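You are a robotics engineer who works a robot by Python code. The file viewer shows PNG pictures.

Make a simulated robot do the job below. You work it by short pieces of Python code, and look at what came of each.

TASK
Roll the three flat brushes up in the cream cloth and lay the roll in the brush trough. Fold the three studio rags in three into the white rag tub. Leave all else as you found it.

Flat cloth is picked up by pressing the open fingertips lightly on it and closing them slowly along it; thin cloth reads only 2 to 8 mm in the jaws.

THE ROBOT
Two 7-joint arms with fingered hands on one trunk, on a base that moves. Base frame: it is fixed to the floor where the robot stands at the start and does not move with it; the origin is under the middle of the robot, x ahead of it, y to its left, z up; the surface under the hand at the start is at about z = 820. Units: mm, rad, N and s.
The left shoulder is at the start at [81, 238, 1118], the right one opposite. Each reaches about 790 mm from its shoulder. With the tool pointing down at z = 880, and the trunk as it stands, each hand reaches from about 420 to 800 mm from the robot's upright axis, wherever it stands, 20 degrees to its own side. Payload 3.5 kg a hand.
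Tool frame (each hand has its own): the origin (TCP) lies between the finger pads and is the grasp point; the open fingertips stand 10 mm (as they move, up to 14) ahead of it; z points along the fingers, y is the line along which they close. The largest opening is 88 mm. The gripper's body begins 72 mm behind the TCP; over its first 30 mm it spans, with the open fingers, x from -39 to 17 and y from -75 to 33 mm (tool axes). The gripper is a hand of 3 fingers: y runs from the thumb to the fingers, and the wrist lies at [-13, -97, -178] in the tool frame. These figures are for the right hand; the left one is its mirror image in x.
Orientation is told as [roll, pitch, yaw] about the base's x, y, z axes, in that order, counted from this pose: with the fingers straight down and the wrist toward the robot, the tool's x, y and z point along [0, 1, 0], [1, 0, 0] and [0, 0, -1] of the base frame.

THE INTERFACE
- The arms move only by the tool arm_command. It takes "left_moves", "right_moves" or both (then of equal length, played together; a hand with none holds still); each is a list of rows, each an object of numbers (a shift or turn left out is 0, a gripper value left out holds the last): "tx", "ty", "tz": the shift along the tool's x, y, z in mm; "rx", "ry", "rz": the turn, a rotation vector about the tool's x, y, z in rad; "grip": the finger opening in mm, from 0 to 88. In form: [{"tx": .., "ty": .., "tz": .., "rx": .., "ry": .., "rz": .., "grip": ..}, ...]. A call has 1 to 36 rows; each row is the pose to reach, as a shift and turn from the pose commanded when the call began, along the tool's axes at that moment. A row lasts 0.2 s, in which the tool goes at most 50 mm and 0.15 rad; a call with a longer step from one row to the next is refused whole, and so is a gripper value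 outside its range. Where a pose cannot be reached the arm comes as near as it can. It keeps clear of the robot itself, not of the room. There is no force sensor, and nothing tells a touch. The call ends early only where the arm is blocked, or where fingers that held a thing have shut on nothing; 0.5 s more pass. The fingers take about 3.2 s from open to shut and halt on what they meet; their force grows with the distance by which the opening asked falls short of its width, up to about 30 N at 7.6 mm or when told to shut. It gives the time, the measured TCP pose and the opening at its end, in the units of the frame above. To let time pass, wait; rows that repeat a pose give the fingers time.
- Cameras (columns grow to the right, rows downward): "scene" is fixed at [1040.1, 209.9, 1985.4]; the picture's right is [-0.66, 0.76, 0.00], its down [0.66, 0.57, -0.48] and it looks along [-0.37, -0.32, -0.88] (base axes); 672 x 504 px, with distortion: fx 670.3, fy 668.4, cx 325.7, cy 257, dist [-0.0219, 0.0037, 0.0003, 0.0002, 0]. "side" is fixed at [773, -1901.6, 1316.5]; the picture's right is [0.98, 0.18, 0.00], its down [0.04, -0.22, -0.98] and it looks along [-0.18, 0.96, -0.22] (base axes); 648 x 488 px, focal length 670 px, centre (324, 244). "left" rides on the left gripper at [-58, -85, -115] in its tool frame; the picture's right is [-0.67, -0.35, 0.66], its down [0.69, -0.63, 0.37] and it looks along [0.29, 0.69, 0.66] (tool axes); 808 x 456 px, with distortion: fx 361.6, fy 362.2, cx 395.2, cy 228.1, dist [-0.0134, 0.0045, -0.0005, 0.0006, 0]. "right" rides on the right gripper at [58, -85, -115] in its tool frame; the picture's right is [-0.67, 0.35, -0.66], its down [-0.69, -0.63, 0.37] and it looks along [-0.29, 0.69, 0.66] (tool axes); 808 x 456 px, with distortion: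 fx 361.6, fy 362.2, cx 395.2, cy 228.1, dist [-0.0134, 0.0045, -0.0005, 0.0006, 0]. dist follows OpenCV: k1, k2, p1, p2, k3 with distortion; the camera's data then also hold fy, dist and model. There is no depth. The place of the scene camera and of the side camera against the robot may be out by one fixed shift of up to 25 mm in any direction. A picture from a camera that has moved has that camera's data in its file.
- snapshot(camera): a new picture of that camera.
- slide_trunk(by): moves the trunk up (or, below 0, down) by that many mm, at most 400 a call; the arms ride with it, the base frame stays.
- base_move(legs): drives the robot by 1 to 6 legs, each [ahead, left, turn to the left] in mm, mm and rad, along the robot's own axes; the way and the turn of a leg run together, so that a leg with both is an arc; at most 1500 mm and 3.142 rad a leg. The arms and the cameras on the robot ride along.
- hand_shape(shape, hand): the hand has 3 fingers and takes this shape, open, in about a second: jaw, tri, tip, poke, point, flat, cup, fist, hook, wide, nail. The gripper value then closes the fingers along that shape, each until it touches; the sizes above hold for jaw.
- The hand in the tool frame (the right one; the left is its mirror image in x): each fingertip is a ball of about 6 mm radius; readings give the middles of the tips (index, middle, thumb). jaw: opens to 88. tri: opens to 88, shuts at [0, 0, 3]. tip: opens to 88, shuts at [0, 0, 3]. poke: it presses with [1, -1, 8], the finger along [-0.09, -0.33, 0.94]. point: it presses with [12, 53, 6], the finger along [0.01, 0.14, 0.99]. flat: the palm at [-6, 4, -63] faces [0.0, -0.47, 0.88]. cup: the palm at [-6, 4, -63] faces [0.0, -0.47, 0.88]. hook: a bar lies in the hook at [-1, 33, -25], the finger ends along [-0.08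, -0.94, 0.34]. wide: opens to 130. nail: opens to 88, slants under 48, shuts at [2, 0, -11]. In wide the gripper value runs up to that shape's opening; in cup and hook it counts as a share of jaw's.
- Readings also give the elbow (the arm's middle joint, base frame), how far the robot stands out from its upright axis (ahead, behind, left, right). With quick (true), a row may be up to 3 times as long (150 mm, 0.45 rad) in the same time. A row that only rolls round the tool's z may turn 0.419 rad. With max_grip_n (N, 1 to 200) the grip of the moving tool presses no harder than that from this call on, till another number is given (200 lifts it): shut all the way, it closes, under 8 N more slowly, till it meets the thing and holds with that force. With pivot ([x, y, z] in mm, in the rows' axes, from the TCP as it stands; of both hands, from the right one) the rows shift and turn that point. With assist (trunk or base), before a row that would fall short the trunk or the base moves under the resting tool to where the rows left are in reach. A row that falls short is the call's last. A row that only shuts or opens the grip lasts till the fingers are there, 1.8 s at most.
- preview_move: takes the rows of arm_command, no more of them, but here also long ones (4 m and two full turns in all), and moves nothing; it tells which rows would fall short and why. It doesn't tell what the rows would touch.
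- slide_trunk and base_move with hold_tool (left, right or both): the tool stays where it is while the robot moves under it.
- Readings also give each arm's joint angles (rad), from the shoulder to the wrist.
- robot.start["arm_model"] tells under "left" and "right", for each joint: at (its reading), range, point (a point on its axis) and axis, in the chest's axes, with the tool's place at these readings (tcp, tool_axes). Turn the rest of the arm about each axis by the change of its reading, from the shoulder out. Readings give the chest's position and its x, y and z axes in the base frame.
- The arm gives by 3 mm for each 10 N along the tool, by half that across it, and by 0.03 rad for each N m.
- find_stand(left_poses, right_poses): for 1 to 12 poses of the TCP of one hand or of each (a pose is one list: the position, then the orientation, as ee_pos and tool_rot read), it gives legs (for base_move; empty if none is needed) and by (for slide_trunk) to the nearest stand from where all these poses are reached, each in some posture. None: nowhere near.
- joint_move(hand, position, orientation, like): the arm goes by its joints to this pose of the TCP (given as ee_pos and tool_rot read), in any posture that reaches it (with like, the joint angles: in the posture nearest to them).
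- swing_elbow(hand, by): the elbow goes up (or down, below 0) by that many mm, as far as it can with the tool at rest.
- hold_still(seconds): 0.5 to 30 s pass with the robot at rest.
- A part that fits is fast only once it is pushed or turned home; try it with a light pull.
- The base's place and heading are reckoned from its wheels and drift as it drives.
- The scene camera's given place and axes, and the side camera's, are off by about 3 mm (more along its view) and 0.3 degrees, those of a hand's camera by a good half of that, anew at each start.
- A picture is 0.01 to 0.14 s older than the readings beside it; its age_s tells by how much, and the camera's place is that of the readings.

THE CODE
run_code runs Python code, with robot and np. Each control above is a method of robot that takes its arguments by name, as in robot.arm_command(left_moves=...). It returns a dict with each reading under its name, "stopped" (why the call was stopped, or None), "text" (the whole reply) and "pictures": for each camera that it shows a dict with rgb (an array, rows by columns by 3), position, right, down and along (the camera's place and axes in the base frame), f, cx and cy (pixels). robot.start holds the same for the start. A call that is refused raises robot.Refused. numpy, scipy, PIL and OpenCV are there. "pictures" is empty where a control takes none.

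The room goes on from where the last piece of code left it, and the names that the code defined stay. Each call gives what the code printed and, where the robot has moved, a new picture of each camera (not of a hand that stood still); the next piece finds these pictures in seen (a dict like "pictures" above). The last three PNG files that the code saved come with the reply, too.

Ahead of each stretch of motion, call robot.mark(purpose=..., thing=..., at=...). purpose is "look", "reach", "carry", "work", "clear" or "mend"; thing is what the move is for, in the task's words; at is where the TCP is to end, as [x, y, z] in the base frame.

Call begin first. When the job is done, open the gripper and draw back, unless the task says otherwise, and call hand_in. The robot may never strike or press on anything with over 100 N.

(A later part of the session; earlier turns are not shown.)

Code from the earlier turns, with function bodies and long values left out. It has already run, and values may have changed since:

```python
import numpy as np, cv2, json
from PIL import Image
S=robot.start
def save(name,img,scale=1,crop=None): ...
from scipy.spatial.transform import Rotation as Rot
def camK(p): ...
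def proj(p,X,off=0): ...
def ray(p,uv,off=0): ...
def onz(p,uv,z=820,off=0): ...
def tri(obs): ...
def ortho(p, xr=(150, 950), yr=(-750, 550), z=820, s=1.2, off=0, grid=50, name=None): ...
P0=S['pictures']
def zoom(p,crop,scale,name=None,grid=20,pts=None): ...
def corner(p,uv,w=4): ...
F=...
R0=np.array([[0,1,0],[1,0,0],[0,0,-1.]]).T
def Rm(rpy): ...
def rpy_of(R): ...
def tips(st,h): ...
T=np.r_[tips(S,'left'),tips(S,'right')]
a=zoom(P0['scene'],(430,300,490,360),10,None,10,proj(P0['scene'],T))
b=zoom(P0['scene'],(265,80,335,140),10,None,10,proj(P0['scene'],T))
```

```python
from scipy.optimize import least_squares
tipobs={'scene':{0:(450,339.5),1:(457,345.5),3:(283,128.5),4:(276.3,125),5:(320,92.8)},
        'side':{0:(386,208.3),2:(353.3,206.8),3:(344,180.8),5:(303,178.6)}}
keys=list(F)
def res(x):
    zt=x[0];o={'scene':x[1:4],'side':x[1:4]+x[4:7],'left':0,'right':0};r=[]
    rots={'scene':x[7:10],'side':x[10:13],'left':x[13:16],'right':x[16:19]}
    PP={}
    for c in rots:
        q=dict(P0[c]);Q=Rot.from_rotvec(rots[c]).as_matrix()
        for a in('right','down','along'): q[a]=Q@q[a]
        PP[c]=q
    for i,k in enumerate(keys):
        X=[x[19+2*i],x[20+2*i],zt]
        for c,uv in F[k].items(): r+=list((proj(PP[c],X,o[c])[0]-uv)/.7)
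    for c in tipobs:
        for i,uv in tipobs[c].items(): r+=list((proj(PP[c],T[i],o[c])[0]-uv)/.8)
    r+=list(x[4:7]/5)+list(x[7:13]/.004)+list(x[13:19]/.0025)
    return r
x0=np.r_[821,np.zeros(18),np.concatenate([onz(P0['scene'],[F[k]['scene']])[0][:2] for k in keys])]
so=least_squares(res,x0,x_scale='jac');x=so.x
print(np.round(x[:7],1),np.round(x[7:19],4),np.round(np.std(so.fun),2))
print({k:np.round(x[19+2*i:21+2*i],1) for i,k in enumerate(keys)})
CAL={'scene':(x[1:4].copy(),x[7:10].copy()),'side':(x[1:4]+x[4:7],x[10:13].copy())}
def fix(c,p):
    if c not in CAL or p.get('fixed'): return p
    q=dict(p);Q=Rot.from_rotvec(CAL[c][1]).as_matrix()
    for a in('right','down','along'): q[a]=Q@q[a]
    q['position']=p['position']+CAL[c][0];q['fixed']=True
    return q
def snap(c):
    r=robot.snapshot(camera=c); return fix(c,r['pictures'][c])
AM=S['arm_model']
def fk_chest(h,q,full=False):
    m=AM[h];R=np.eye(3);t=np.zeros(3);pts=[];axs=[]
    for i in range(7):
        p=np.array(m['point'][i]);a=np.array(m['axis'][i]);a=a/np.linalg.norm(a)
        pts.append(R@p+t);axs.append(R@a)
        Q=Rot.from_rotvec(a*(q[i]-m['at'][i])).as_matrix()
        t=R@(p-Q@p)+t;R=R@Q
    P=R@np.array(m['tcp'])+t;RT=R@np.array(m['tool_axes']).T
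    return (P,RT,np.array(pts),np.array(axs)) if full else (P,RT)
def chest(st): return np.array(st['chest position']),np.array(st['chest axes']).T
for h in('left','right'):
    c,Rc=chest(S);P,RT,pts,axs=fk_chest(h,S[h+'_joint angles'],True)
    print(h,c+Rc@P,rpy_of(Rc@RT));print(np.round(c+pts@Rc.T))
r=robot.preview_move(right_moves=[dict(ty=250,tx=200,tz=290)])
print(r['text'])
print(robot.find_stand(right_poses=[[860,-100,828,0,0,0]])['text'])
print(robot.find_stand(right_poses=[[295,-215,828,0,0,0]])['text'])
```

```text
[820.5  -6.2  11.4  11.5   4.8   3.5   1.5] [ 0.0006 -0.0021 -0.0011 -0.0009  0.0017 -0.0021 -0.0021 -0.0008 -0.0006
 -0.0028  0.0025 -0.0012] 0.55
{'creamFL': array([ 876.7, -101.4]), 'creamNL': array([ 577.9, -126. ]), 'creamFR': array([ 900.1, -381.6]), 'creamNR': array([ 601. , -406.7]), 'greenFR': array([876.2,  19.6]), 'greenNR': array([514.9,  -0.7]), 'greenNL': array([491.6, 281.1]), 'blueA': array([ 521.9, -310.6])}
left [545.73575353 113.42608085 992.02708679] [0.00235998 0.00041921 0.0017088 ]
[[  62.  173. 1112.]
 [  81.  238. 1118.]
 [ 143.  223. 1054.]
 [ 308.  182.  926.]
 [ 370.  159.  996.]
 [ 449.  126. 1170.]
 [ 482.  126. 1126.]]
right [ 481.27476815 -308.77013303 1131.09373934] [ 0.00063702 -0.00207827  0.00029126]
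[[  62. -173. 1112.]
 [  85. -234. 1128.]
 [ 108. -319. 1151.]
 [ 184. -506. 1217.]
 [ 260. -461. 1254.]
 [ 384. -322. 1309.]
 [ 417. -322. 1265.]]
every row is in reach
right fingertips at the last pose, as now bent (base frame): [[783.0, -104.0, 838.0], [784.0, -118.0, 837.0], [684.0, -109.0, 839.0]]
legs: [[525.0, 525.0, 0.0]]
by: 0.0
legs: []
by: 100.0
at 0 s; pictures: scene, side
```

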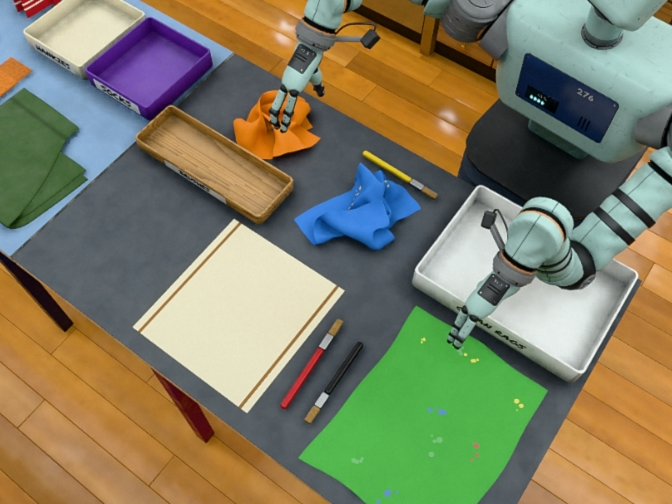

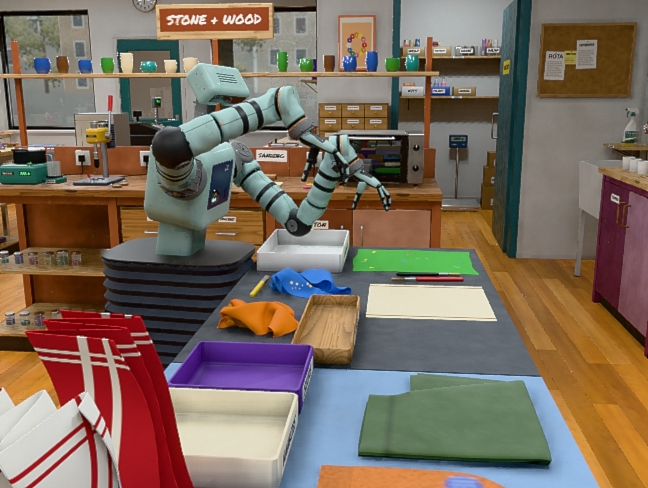

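```python
for x in (760,780,800,820,840):
    print(x,robot.find_stand(right_poses=[[x,-238,828,0,0,0]])['text'].replace('\n',' '))
for x in (600,640,680):
    print('p60',x,robot.find_stand(right_poses=[[x,-238,838,0,1.05,0]])['text'].replace('\n',' '))
for x in (660,700,740):
    print('y90',x,robot.find_stand(right_poses=[[x,-73,828,0,0,1.7]])['text'].replace('\n',' '))
sc=fix('scene',P0['scene']);sd=fix('side',P0['side'])
a=zoom(P0['left'],(470,20,720,160),5,'z1.png')
b=zoom(P0['right'],(60,10,240,150),7,'z2.png')
b=zoom(sd,(370,255,490,295),12,'z3.png',10)
```

```text
760 legs: [[0.0, 0.0, 0.262]] by: -100.0
780 legs: [[0.0, 0.0, 0.524]] by: -100.0
800 legs: [[0.0, -75.0, 0.0], [0.0, 0.0, 0.524]] by: -100.0
820 legs: [[0.0, -75.0, 0.0], [0.0, 0.0, 0.524]] by: -100.0
840 legs: [[0.0, -225.0, 0.0], [0.0, 0.0, 1.047]] by: -100.0
p60 600 legs: [[0.0, -75.0, 0.0], [0.0, 0.0, 0.524]] by: -100.0
p60 640 legs: [[0.0, -225.0, 0.0], [0.0, 0.0, 1.047]] by: -100.0
p60 680 legs: [[1050.0, 0.0, 0.0]] by: -100.0
y90 660 legs: [[0.0, 0.0, 0.524]] by: -100.0
y90 700 legs: [[0.0, 0.0, 0.524]] by: -100.0
y90 740 legs: [[525.0, 525.0, 0.0]] by: -100.0
at 0 s; pictures: scene, side, z1.png, z2.png, z3.png
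```

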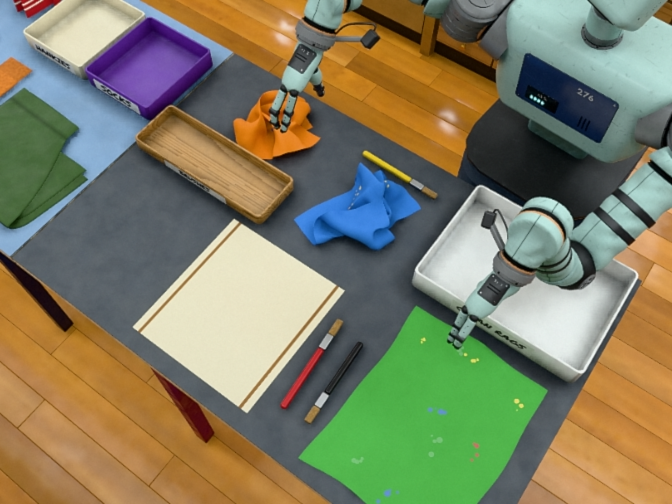

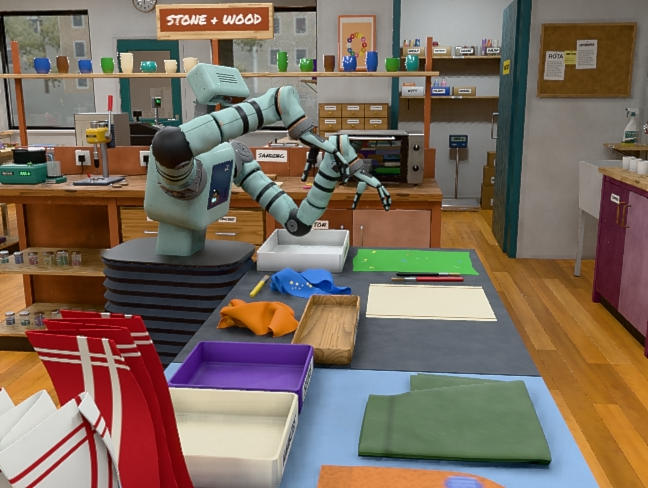

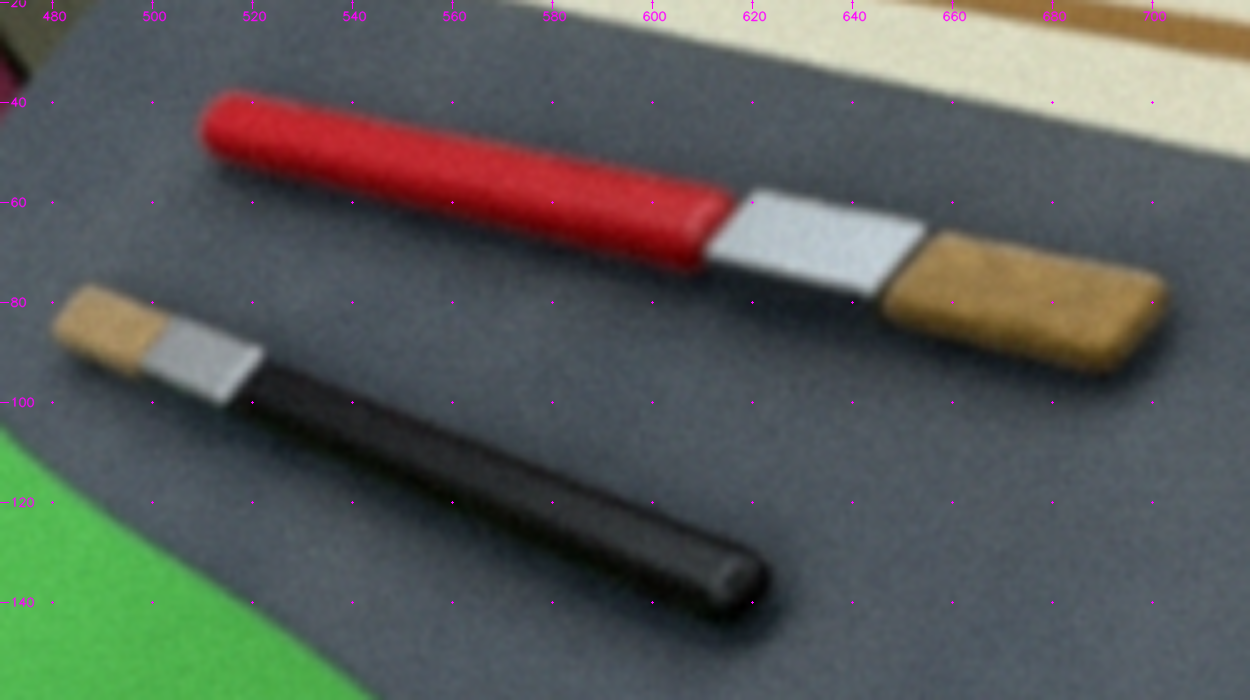

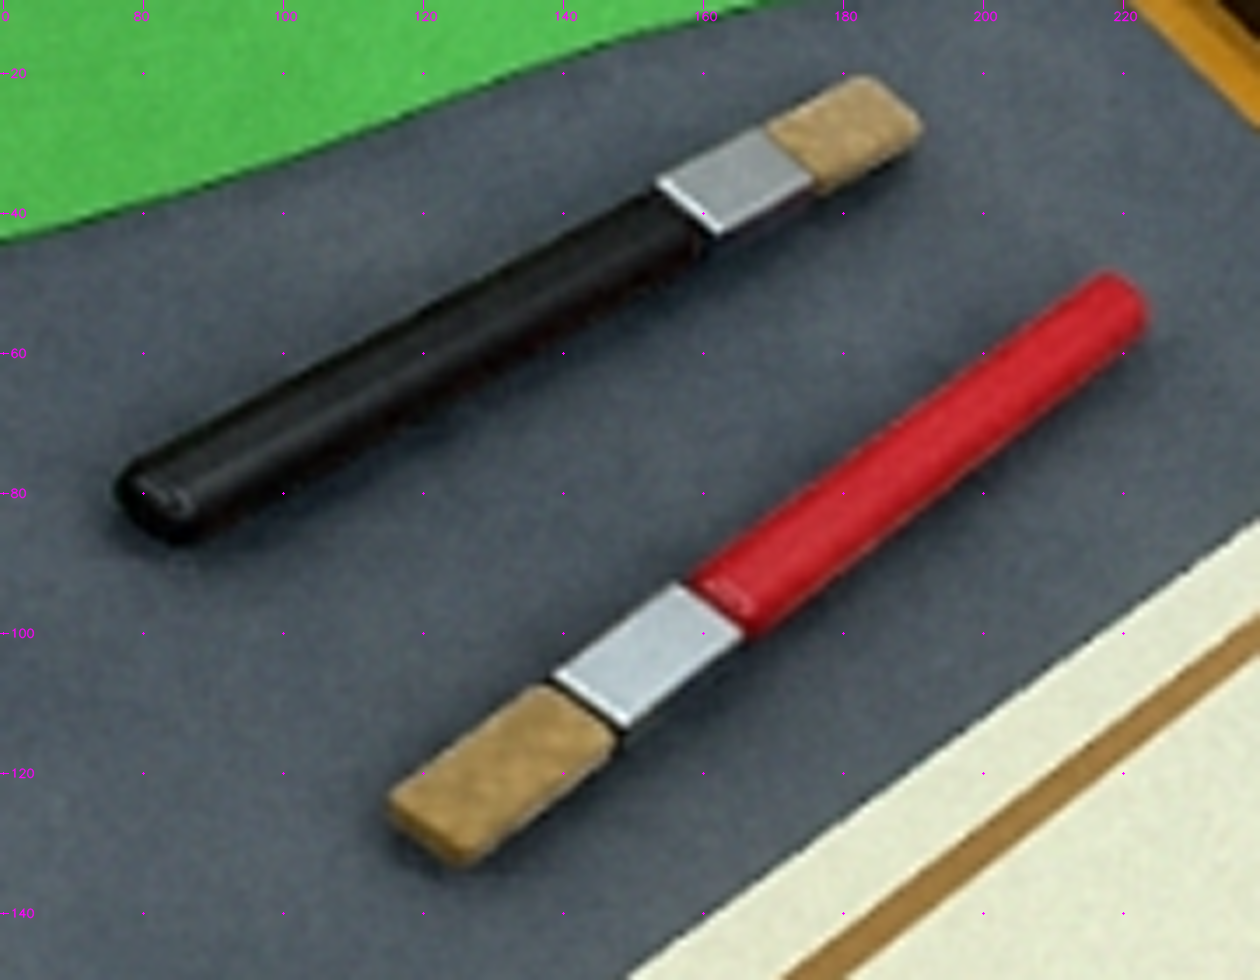

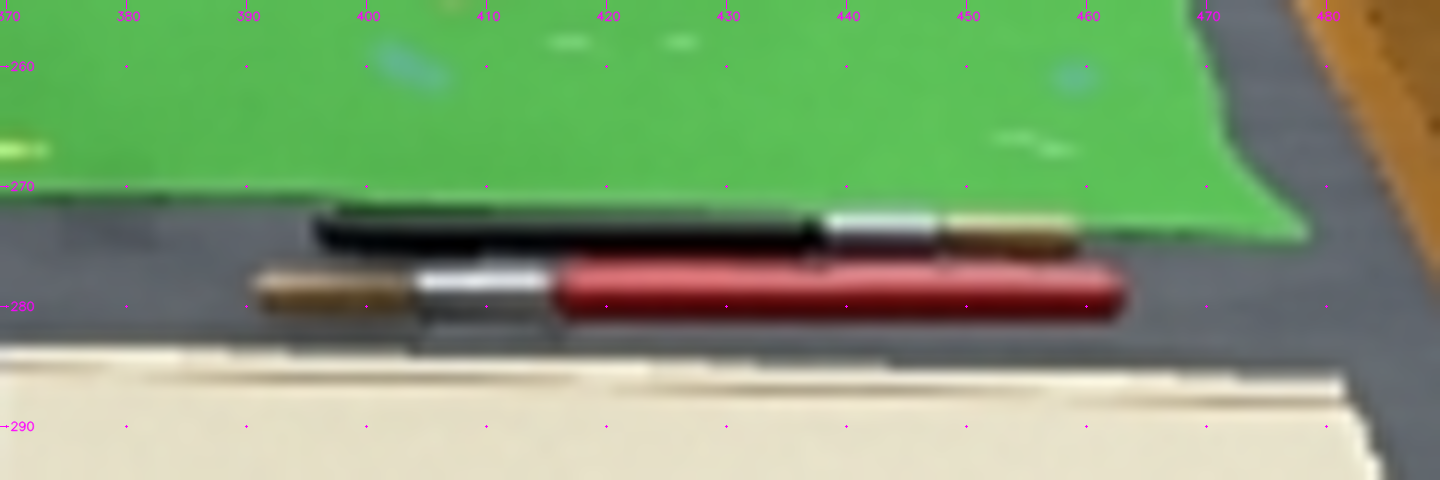

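```python
np.set_printoptions(precision=2,suppress=True,linewidth=160)
print('yellow',onz(sc,[(362.3,151.8),(410,179.8),(436,196)],826))
print('red',onz(sc,[(283,408),(320.5,349.5),(339.5,320)],826),onz(P0['right'],[(221,51),(162,97),(119,130)],826),onz(P0['left'],[(510,45),(612,65),(697,84)],826))
print('black',onz(sc,[(360.5,342.5),(326.5,394),(308,422)],826),onz(P0['right'],[(78,83),(157,40),(188,24)],826),onz(P0['left'],[(622,137),(518,96),(482,82)],826))
print('tub rim NR',tri([(sc,(478,186)),(sd,(257,251.5))]),'FR',tri([(sc,(414.5,271)),(sd,(341,253.5))]),'FL',tri([(sc,(580,374)),(sd,(348.5,230))]),'NL',tri([(sc,(639,274)),(sd,(276,229))]))
print('trough',tri([(sc,(293,180)),(sd,(310,294.5))]),tri([(sc,(257.5,218)),(sd,(359,295.5))]),tri([(sc,(135,138)),(sd,(352,348.5))]))
TH=np.radians(4.7);U=np.array([np.cos(TH),np.sin(TH),0]);V=np.array([-np.sin(TH),np.cos(TH),0]);Z=np.array([0,0,1.])
RNG={h:np.array(AM[h]['range']) for h in AM}
def chest_at(bx=0,by=0,bh=0,dz=0):
    c,Rc=chest(S);Q=Rot.from_euler('z',bh).as_matrix()
    return Q@(c+[0,0,dz])+[bx,by,0],Q@Rc
def ik(h,P,R,ch,q0=None,w=0.02,elb=None):
    c,Rc=ch;Pc=Rc.T@(np.array(P,float)-c);Rt=Rc.T@R
    q0=np.array([1.3,1.2,-.7,1.5,1.9,-1.6,1.3]) if q0 is None else np.array(q0)
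    lo,hi=RNG[h][:,0]+.03,RNG[h][:,1]-.03
    def f(q):
        p,r=fk_chest(h,q)
        return np.r_[(p-Pc),200*Rot.from_matrix(r@Rt.T).as_rotvec(),w*50*(q-q0)]
    s=least_squares(f,np.clip(q0,lo+1e-3,hi-1e-3),bounds=(lo,hi),max_nfev=60)
    p,r,pts,ax=fk_chest(h,s.x,True)
    return s.x,float(np.linalg.norm(s.fun[:6])),c+pts@Rc.T
ch0=chest_at()
for rpy in([0,0,0],[.3,0,0],[-.3,0,0],[0,.2,0]):
    q,e,pts=ik('right',[290,-215,828],Rm(rpy),ch0);print(rpy,q,round(e,1),pts[3],pts[5])
def rel(P0_,R0_,P,R,grip=None):
    t=R0_.T@(np.array(P,float)-P0_);r=Rot.from_matrix(R0_.T@R).as_rotvec()
    d=dict(tx=float(t[0]),ty=float(t[1]),tz=float(t[2]),rx=float(r[0]),ry=float(r[1]),rz=float(r[2]))
    if grip is not None: d['grip']=float(grip)
    return d
CMD={h:[np.array(S[h+'_ee_pos']),Rm(S[h+'_tool_rot']),88.] for h in('left','right')}
for rpy in([0,0,0],[.3,0,0],[-.3,0,0]):
    print(rpy,robot.preview_move(right_moves=[rel(*CMD['right'][:2],[300,-215,930],Rm(rpy)),rel(*CMD['right'][:2],[290,-215,828],Rm(rpy))])['text'])
```

```text
yellow [[ 296.87 -311.91  826.  ]
 [ 288.25 -187.65  826.  ]
 [ 285.62 -121.06  826.  ]]
red [[829.41 -57.12 826.  ]
 [702.55 -79.38 826.  ]
 [634.15 -91.22 826.  ]] [[836.03 -55.21 826.  ]
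 [704.84 -76.98 826.  ]
 [633.46 -88.33 826.  ]] [[830.79 -56.04 826.  ]
 [704.51 -78.05 826.  ]
 [635.03 -88.49 826.  ]]
black [[643.36 -32.12 826.  ]
 [759.52 -15.46 826.  ]
 [819.14  -6.91 826.  ]] [[643.69 -28.32 826.  ]
 [765.15 -12.65 826.  ]
 [826.46  -5.64 826.  ]] [[644.02 -32.26 826.  ]
 [762.9  -15.89 826.  ]
 [822.72  -7.52 826.  ]]
tub rim NR (array([241.91, -56.12, 879.1 ]), [1.8369253332571251, 1.8369253332571334]) FR (array([483.89, -35.05, 879.31]), [0.25369396267011296, 0.2536939626700995]) FL (array([456.45, 306.13, 878.66]), [0.0552988632151183, 0.05529886321500161]) NL (array([209.49, 289.37, 876.77]), [0.3773565650259737, 0.37735656502589615])
trough (array([ 461.9 , -362.92,  852.68]), [2.6227212532985145, 2.62272125329828]) (array([ 579.35, -353.17,  853.97]), [1.8430696723340736, 1.8430696723339512]) (array([ 607.64, -694.57,  854.69]), [0.8368966308058514, 0.8368966308059238])
[0, 0, 0] [ 0.01 -0.25 -0.01  2.48  0.59 -2.28  0.61] 67.3 [  41.77 -164.88  820.05] [ 270.86 -215.55  985.87]
[0.3, 0, 0] [-0.24  0.79 -0.    2.48  1.17 -1.32  0.99] 49.6 [ -14.59 -454.23  912.48] [ 234.73 -321.52  965.11]
[-0.3, 0, 0] [ 2.16  0.42 -2.47  2.48  1.29 -1.45  2.97] 53.2 [ 368.7  -203.92 1236.43] [ 247.9  -132.86  985.62]
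[0, 0.2, 0] [ 0.17  0.4  -0.17  2.48  1.62 -2.83  1.78] 44.9 [  97.35 -351.37  832.33] [ 288.11 -229.99 1009.6 ]
[0, 0, 0] right hand would fall short: row 1, 2 (row 1: joint 4 at its end (1 is at the shoulder); short by 150.0 mm and 0.0 rad; the last pose is in reach with the trunk moved by 100.0 mm; with assist the robot looks for a place from which the rows are in reach)
right fingertips at the last pose, as now bent (base frame): [[338.0, -209.0, 827.0], [339.0, -223.0, 826.0], [239.0, -214.0, 828.0]]
[0.3, 0, 0] right hand would fall short: row 1, 2 (row 1: joint 4 at its end (1 is at the shoulder); short by 115.0 mm and 0.122 rad; the last pose is in reach with the trunk moved by 100.0 mm; with assist the robot looks for a place from which the rows are in reach)
right fingertips at the last pose, as now bent (base frame): [[338.0, -209.0, 829.0], [339.0, -222.0, 824.0], [239.0, -214.0, 828.0]]
[-0.3, 0, 0] right hand would fall short: row 1, 2 (row 1: joint 4 at its end (1 is at the shoulder); short by 153.0 mm and 0.175 rad; the last pose is in reach with the trunk moved by 100.0 mm; with assist the robot looks for a place from which the rows are in reach)
right fingertips at the last pose, as now bent (base frame): [[338.0, -210.0, 826.0], [339.0, -224.0, 829.0], [239.0, -214.0, 828.0]]
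at 0 s; pictures: scene, side
```

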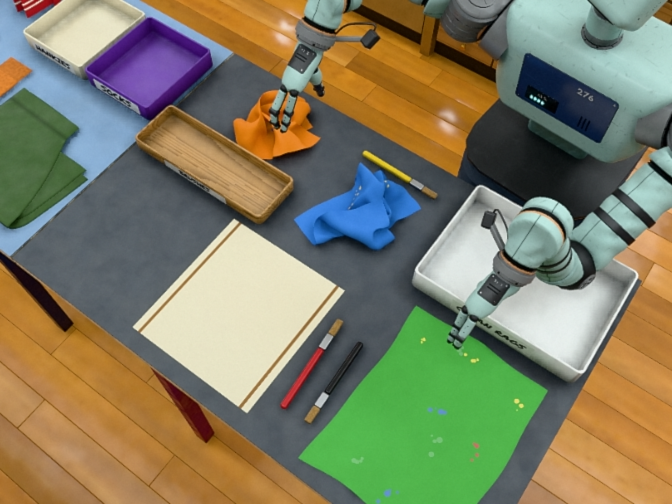

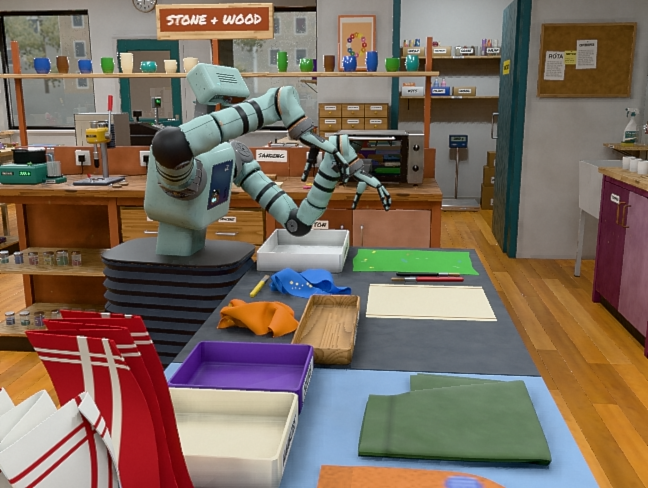

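```python
for x,rpy in [(740,[0,0,0]),(760,[0,0,0]),(780,[0,0,0]),(800,[0,0,0]),(830,[0,0,0]),(600,[0,.8,0]),(630,[0,.8,0]),(660,[0,.8,0]),(690,[0,.8,0]),(820,[0,-.5,0]),(850,[0,-.5,0])]:
    t=robot.preview_move(right_moves=[rel(*CMD['right'][:2],[x,-238,832],Rm(rpy))])['text'].split('\n')[0]
    q,e,pts=ik('right',[x,-238,832],Rm(rpy),ch0,w=.003)
    print(x,rpy,t,'| mine',round(e,1),q)
```

```text
740 [0, 0, 0] every row is in reach | mine 0.0 [ 1.36  0.62 -1.03  0.71  1.31 -1.    0.71]
760 [0, 0, 0] every row is in reach | mine 0.1 [ 1.49  0.4  -0.98  0.2   1.44 -0.88  0.34]
780 [0, 0, 0] right hand would fall short: row 1 (row 1: the arm is stretched; short by 22.0 mm and 0.0 rad; the last pose is in reach with the trunk moved by -150.0 mm; with assist the robot looks for a place from which the rows are in reach) | mine 15.7 [ 1.48  0.39 -0.86  0.2   1.3  -0.84  0.33]
800 [0, 0, 0] right hand would fall short: row 1 (row 1: the arm is stretched; short by 46.0 mm and 0.0 rad; the last pose is in reach with the trunk moved by -150.0 mm; with assist the robot looks for a place from which the rows are in reach) | mine 31.5 [ 1.48  0.39 -0.88  0.19  1.28 -0.78  0.33]
830 [0, 0, 0] right hand would fall short: row 1 (row 1: the arm is stretched; short by 81.0 mm and 0.0 rad; the last pose is in reach with the trunk moved by -150.0 mm; with assist the robot looks for a place from which the rows are in reach) | mine 55.7 [ 1.48  0.39 -0.96  0.19  1.31 -0.69  0.34]
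600 [0, 0.8, 0] every row is in reach | mine 0.0 [ 1.43  0.51 -0.9   0.47  1.89 -2.01  0.87]
630 [0, 0.8, 0] right hand would fall short: row 1 (row 1: the arm is stretched; short by 21.0 mm and 0.052 rad; the last pose is in reach with the trunk moved by -150.0 mm; with assist the robot looks for a place from which the rows are in reach) | mine 16.7 [ 1.52  0.41 -1.    0.19  1.89 -1.85  0.66]
660 [0, 0.8, 0] right hand would fall short: row 1 (row 1: the arm is stretched; short by 50.0 mm and 0.122 rad; the last pose is in reach with the trunk moved by -100.0 mm; with assist the robot looks for a place from which the rows are in reach) | mine 37.5 [ 1.53  0.41 -0.95  0.19  1.79 -1.77  0.63]
690 [0, 0.8, 0] right hand would fall short: row 1 (row 1: the arm is stretched; short by 76.0 mm and 0.175 rad; no clear posture reaches the last pose from here; it does with the base 100.0 mm ahead and 0.0 to the left and the trunk moved by -150.0; with assist the robot looks for a place from which the rows are in reach) | mine 58.4 [ 1.53  0.4  -0.88  0.19  1.67 -1.69  0.59]
820 [0, -0.5, 0] right hand would fall short: row 1 (row 1: the arm is stretched; short by 4.0 mm and 0.0 rad; the last pose is in reach with the trunk moved by -100.0 mm; with assist the robot looks for a place from which the rows are in reach) | mine 4.4 [ 1.41  0.38 -1.35  0.2   1.02 -0.14  0.71]
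850 [0, -0.5, 0] right hand would fall short: row 1 (row 1: the arm is stretched; short by 37.0 mm and 0.035 rad; the last pose is in reach with the trunk moved by -150.0 mm; with assist the robot looks for a place from which the rows are in reach) | mine 32.0 [ 1.39  0.36 -1.04  0.2   0.68 -0.16  0.75]
at 0 s; pictures: scene, side
```

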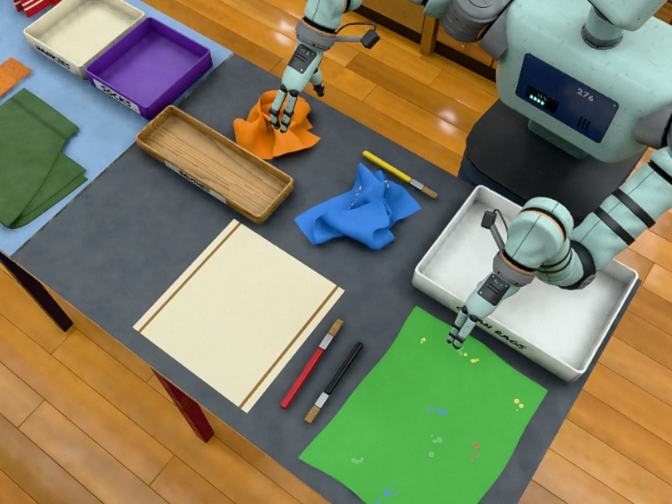

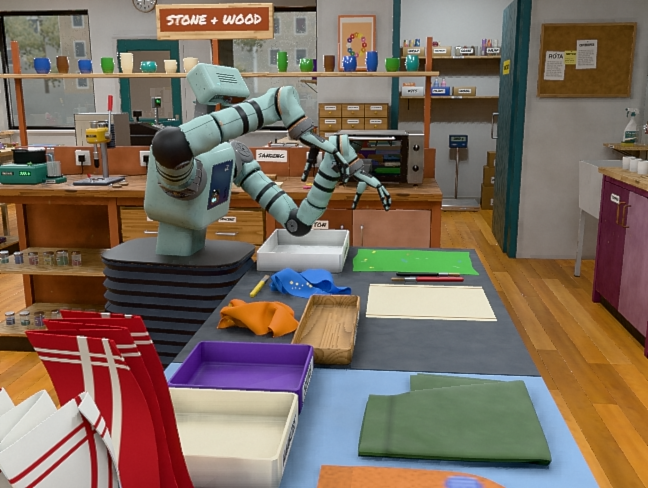

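```python
from scipy.spatial.transform import Slerp
from scipy.interpolate import PchipInterpolator
ST=S
DR=np.zeros(3)   # drift: reported = Rz(DR[2]) true + DR[:2]
def Rz(a): return Rot.from_euler('z',a).as_matrix()
def W(u,v,z): return Rz(DR[2])@(u*U+v*V+z*Z)+np.r_[DR[:2],0]
def uvz(P,rep=True):
    P=np.atleast_2d(np.array(P,float))
    if rep: P=(P-np.r_[DR[:2],0])@Rz(DR[2])
    o=np.c_[P@U,P@V,P[:,2]]
    return o[0] if len(o)==1 else o
def O(yaw=0,pitch=0,roll=0):
    # degrees, table frame; pitch>0: fingers point back to the robot
    return Rz(DR[2]+TH)@Rot.from_euler('xyz',np.radians([roll,pitch,yaw])).as_matrix()@R0
def sync(r,hands=('left','right')):
    global ST; ST=r
    for h in hands:
        CMD[h][0]=np.array(r[h+'_ee_pos']);CMD[h][1]=Rm(r[h+'_tool_rot'])
def show(r=None):
    r=r or ST
    print('t',r['t'],'stopped',r['stopped'])
    for h in('left','right'):
        R=Rz(DR[2]+TH).T@Rm(r[h+'_tool_rot'])
        print(h,'uvz',uvz(r[h+'_ee_pos']),'rpy',np.degrees(rpy_of(R)),'w',r[h+'_gripper_width'],'err',np.array(r[h+'_ee_pos'])-CMD[h][0],'elb',uvz(r[h+'_elbow']).round(),'q',r[h+'_joint angles'])
def traj(h,wps,smooth=True):
    # wps: (P,R,grip,n rows); None keeps the last value
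    P,R,g=CMD[h];Ps=[P];Rs=[R];gs=[g];ts=[0]
    for w in wps:
        Ps.append(Ps[-1] if w[0] is None else np.array(w[0],float));Rs.append(Rs[-1] if w[1] is None else w[1]);gs.append(gs[-1] if w[2] is None else w[2]);ts.append(ts[-1]+w[3])
    t=np.arange(1,ts[-1]+1);Ps=np.array(Ps)
    PP=PchipInterpolator(ts,Ps)(t) if smooth and len(ts)>2 else np.c_[[np.interp(t,ts,Ps[:,i]) for i in range(3)]].T
    RR=Slerp(ts,Rot.from_matrix(np.array(Rs)))(t).as_matrix()
    return list(zip(PP,RR,np.interp(t,ts,gs)))
def mkrows(tr):
    n=max(len(v) for v in tr.values());kw={}
    for h,v in tr.items():
        v=list(v)+[v[-1]]*(n-len(v));tr[h]=v
        kw[h+'_moves']=[rel(CMD[h][0],CMD[h][1],p,r,g) for p,r,g in v]
    return kw
def steps(tr):
    o={}
    for h,v in tr.items():
        Ps=np.array([CMD[h][0]]+[a[0] for a in v]);Rs=[CMD[h][1]]+[a[1] for a in v]
        o[h]=(len(v),round(float(np.linalg.norm(np.diff(Ps,axis=0),axis=1).max()),1),round(max(Rot.from_matrix(a.T@b).magnitude() for a,b in zip(Rs,Rs[1:])),3))
    return o
def go(left=None,right=None,pre=False,smooth=True,raw=False,quiet=False,**k):
    global ST
    tr={h:(w if raw else traj(h,w,smooth)) for h,w in(('left',left),('right',right)) if w}
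    kw=mkrows(tr)
    if pre:
        print(steps(tr));t=robot.preview_move(**kw)['text'];print('\n'.join(l for l in t.split('\n') if 'fingertips' not in l));return t
    r=robot.arm_command(**kw,**k);ST=r
    for h,v in tr.items(): CMD[h]=[v[-1][0].copy(),v[-1][1].copy(),float(v[-1][2])]
    if not quiet or r['stopped']: show(r)
    if r['stopped'] or 'short' in r['text']: print(r['text'])
    return r
def mark(p,t,at): robot.mark(purpose=p,thing=t,at=[float(round(a)) for a in at])
for rpy in([0,0,-1.48],[0,0,-1.2]):
    q,e,pts=ik('left',[560,200,1110],Rm(rpy),ch0,q0=[1.6,1.2,-.9,1.6,2.0,-1.6,1.3]);print(q,e,pts[3],pts[5])
```

```text
[ 1.49  0.94 -0.54  1.25  2.57 -2.14 -0.01] 0.011885979973837868 [ 341.32  395.32 1134.52] [ 563.95  297.72 1287.76]
[ 1.45  1.04 -0.57  1.41  2.39 -1.91  0.15] 0.009412940691258921 [ 325.51  418.01 1136.78] [ 536.8   295.   1287.77]
at 0 s; pictures: none, as the robot has not moved
```

```python
qL,e,pts=ik('left',[560,200,1110],Rm([0,0,-1.4]),ch0,q0=[1.6,1.45,-.9,1.6,2.0,-1.6,.3]);print(qL,pts[3])
q0=np.array(S['left_joint angles']);c,Rc=ch0
for t in np.linspace(0,1,9):
    p,r,pts,ax=fk_chest('left',q0+(qL-q0)*t,True);print(round(t,2),c+Rc@p,c+Rc@pts[3],c+Rc@pts[5])
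```

```text
[ 1.58  1.08 -0.81  1.31  2.59 -1.87 -0.12] [ 324.22  416.   1166.07]
0.0 [545.74 113.43 992.03] [307.6  181.99 926.12] [ 448.91  125.63 1169.9 ]
0.12 [ 554.8    94.03 1004.73] [329.68 213.37 947.92] [ 462.36  116.94 1183.87]
0.25 [ 558.07   85.69 1011.05] [347.13 244.66 974.32] [ 477.37  114.53 1194.94]
0.38 [ 558.29   88.64 1014.88] [ 359.17  275.6  1004.31] [ 494.16  120.15 1204.77]
0.5 [ 557.15  101.23 1020.3 ] [ 365.19  305.92 1036.76] [ 512.11  135.19 1215.19]
0.62 [ 555.76  120.72 1030.68] [ 364.78  335.37 1070.45] [ 529.74  160.52 1227.9 ]
0.75 [ 555.12  144.4  1048.29] [ 357.76  363.7  1104.1 ] [ 544.8   196.42 1244.11]
0.88 [ 556.29  170.71 1074.5 ] [ 344.14  390.67 1136.4 ] [ 554.57  242.51 1264.24]
1.0 [ 559.99  199.99 1110.02] [ 324.22  416.   1166.07] [ 556.13  297.73 1287.75]
at 0 s; pictures: none, as the robot has not moved
```

```python
mark('reach','red flat brush',[560,200,1110])
r=robot.joint_move(hand='left',position=[560,200,1110],orientation=[0,0,-1.4],like=[float(a) for a in qL]);sync(r,['left']);show()
mark('reach','yellow flat brush',[425,-592,1128])
r=robot.base_move(legs=[[-97,-318,float(TH)]]);sync(r);show();print(r['text'])
```

```text
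t 2.8 stopped None
left uvz [ 574.41  153.55 1109.9 ] rpy [  0.23   0.   -84.91] w 87.6 err [0. 0. 0.] elb [ 355.  391. 1165.] q [1.567, 1.086, -0.78, 1.332, 2.583, -1.874, -0.106]
right uvz [ 457.92 -348.09 1128.5 ] rpy [ 0.11  0.11 -4.7 ] w 87.6 err [-0.2  1.2  0.4] elb [ 141. -519. 1218.] q [1.587, 1.67, -0.883, 2.026, 2.061, -1.682, 1.321]
t 5.4 stopped None
left uvz [ 450.79 -119.94 1110.5 ] rpy [ -0.11   0.11 -80.39] w 87.6 err [0. 0. 0.] elb [ 215.  101. 1165.] q [1.569, 1.086, -0.782, 1.328, 2.59, -1.88, -0.103]
right uvz [ 374.4  -629.29 1128.  ] rpy [ 0.23  0.11 -0.17] w 87.6 err [0. 0. 0.] elb [  72. -824. 1218.] q [1.585, 1.672, -0.883, 2.026, 2.059, -1.681, 1.319]
t: 5.4
left_ee_pos: [459.1, -82.6, 1110.5]
left_tool_rot: [-0.002, 0.002, -1.321]
left_gripper_width: 87.6
left_shape: jaw
left_fingertips: [[-5.1, 47.9, 2.1], [9.2, 50.2, 3.6], [-0.5, -50.6, 1.4]]
left_joint angles: [1.569, 1.086, -0.782, 1.328, 2.59, -1.88, -0.103]
left_elbow: [206.0, 118.0, 1165.0]
right_ee_pos: [424.7, -596.5, 1128.0]
right_tool_rot: [0.004, 0.002, 0.079]
right_gripper_width: 87.6
right_shape: jaw
right_fingertips: [[4.7, 49.2, 2.6], [-9.3, 49.7, 2.3], [0.5, -50.5, 1.1]]
right_joint angles: [1.585, 1.672, -0.883, 2.026, 2.059, -1.681, 1.319]
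right_elbow: [139.0, -815.0, 1218.0]
trunk travel left (down, up): [-197.0, 257.0]
robot x, y, heading: [-85.8, -326.3, 0.077]
stands out: [600.0, 230.0, 490.0, 580.0]
chest position: [-56.5, -323.9, 1118.9]
chest axes: [[0.9811, 0.0772, -0.1774], [-0.0782, 0.9969, 0.0015], [0.177, 0.0124, 0.9841]]
at 5 s; pictures: scene, right, left, side
```

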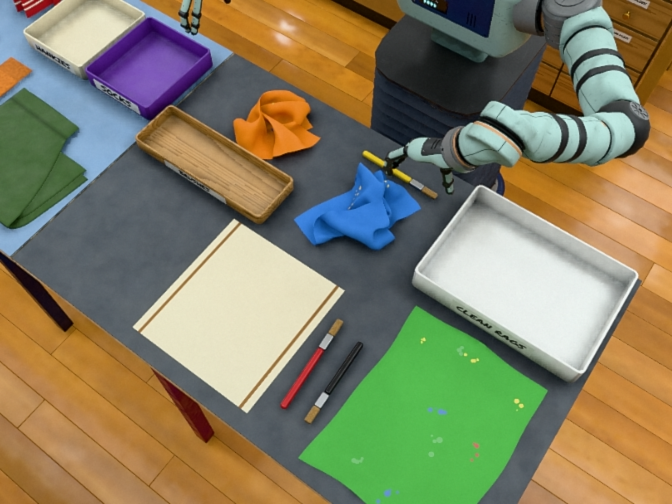

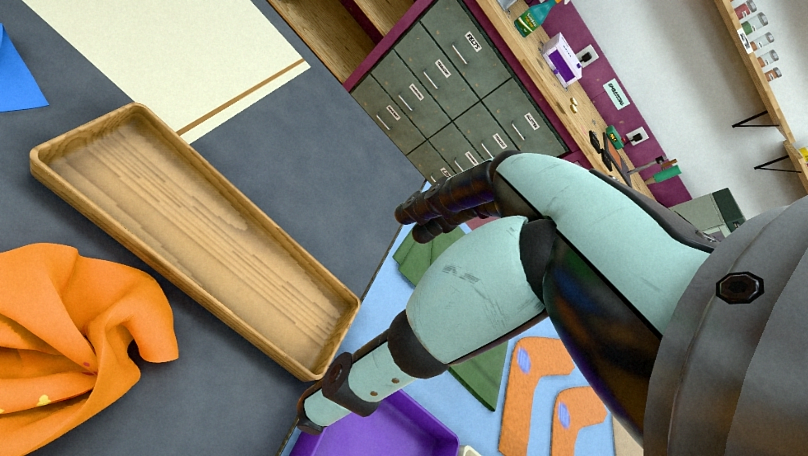

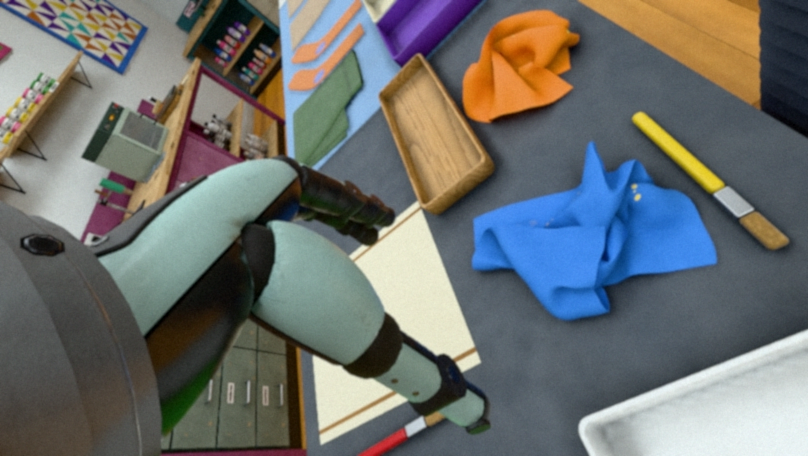

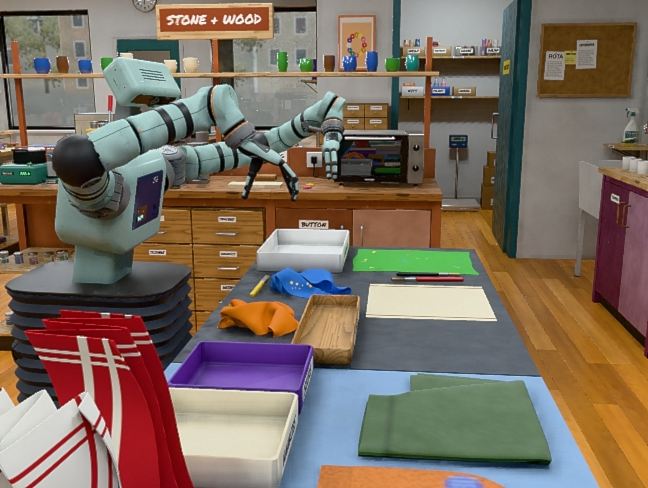

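```python
HC={}
for c,sl in(('left',slice(13,16)),('right',slice(16,19))):
    Rc_=np.array([P0[c]['right'],P0[c]['down'],P0[c]['along']]);HC[c]=Rc_@so.x[sl]
def fix(c,p):
    # returns camera in TABLE coordinates (u,v,z)
    if p.get('tab'): return p
    q=dict(p);A=np.array([p['right'],p['down'],p['along']],float)
    if c in CAL:
        A=A@Rot.from_rotvec(CAL[c][1]).as_matrix().T;C=p['position']+CAL[c][0];M=Rz(TH)
        C=C@M;A=A@M
    else:
        A=A@Rot.from_rotvec(A.T@HC[c]).as_matrix().T
        C=uvz(p['position']);A=A@Rz(DR[2]+TH)
    q['right'],q['down'],q['along']=A;q['position']=C;q['tab']=True
    return q
def snap(c): return fix(c,robot.snapshot(camera=c)['pictures'][c])
def pics(): return {c:fix(c,p) for c,p in seen.items()}
A1=pics();A0={c:fix(c,p) for c,p in P0.items()}
LM={k:uvz(np.r_[so.x[19+2*i:21+2*i],820.5]) for i,k in enumerate(keys)};print(LM)
for k,c,uv in[('creamNL','left',(481,362)),('creamFL','left',(320,445)),('creamFR','right',(310,66)),('blueA','right',(50,105)),('creamNR','right',(189,143))]:
    cc=corner(A1[c],uv,3);print(k,c,cc,onz(A1[c],[cc],820.5)[0]-LM[k])
ortho(A1['left'],(180,640),(-680,-60),826,2.2,name='o1.png')
ortho(A1['scene'],(180,900),(-800,350),821,1.3,name='o2.png')
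zoom(A1['left'],(440,0,808,340),4,'z1.png');
```

```text
{'creamFL': array([ 865.49, -172.88,  820.5 ]), 'creamNL': array([ 565.68, -172.9 ,  820.5 ]), 'creamFR': array([ 865.83, -454.03,  820.5 ]), 'creamNR': array([ 565.63, -454.57,  820.5 ]), 'greenFR': array([874.87, -52.31, 820.5 ]), 'greenNR': array([513.08, -42.92, 820.5 ]), 'greenNL': array([512.98, 239.84, 820.5 ]), 'blueA': array([ 494.71, -352.36,  820.5 ])}
creamNL left [480.64 361.95] [-1.14 -4.66  0.  ]
creamFL left [320.41 444.52] [-5.04 -5.21  0.  ]
creamFR right [310.42  66.52] [ 0.88 -4.28  0.  ]
blueA right [ 48.67 104.11] [ 1.58 -2.63  0.  ]
creamNR right [187.67 144.81] [ 5.24 -3.07  0.  ]
at 5 s; pictures: o1.png, o2.png, z1.png
```

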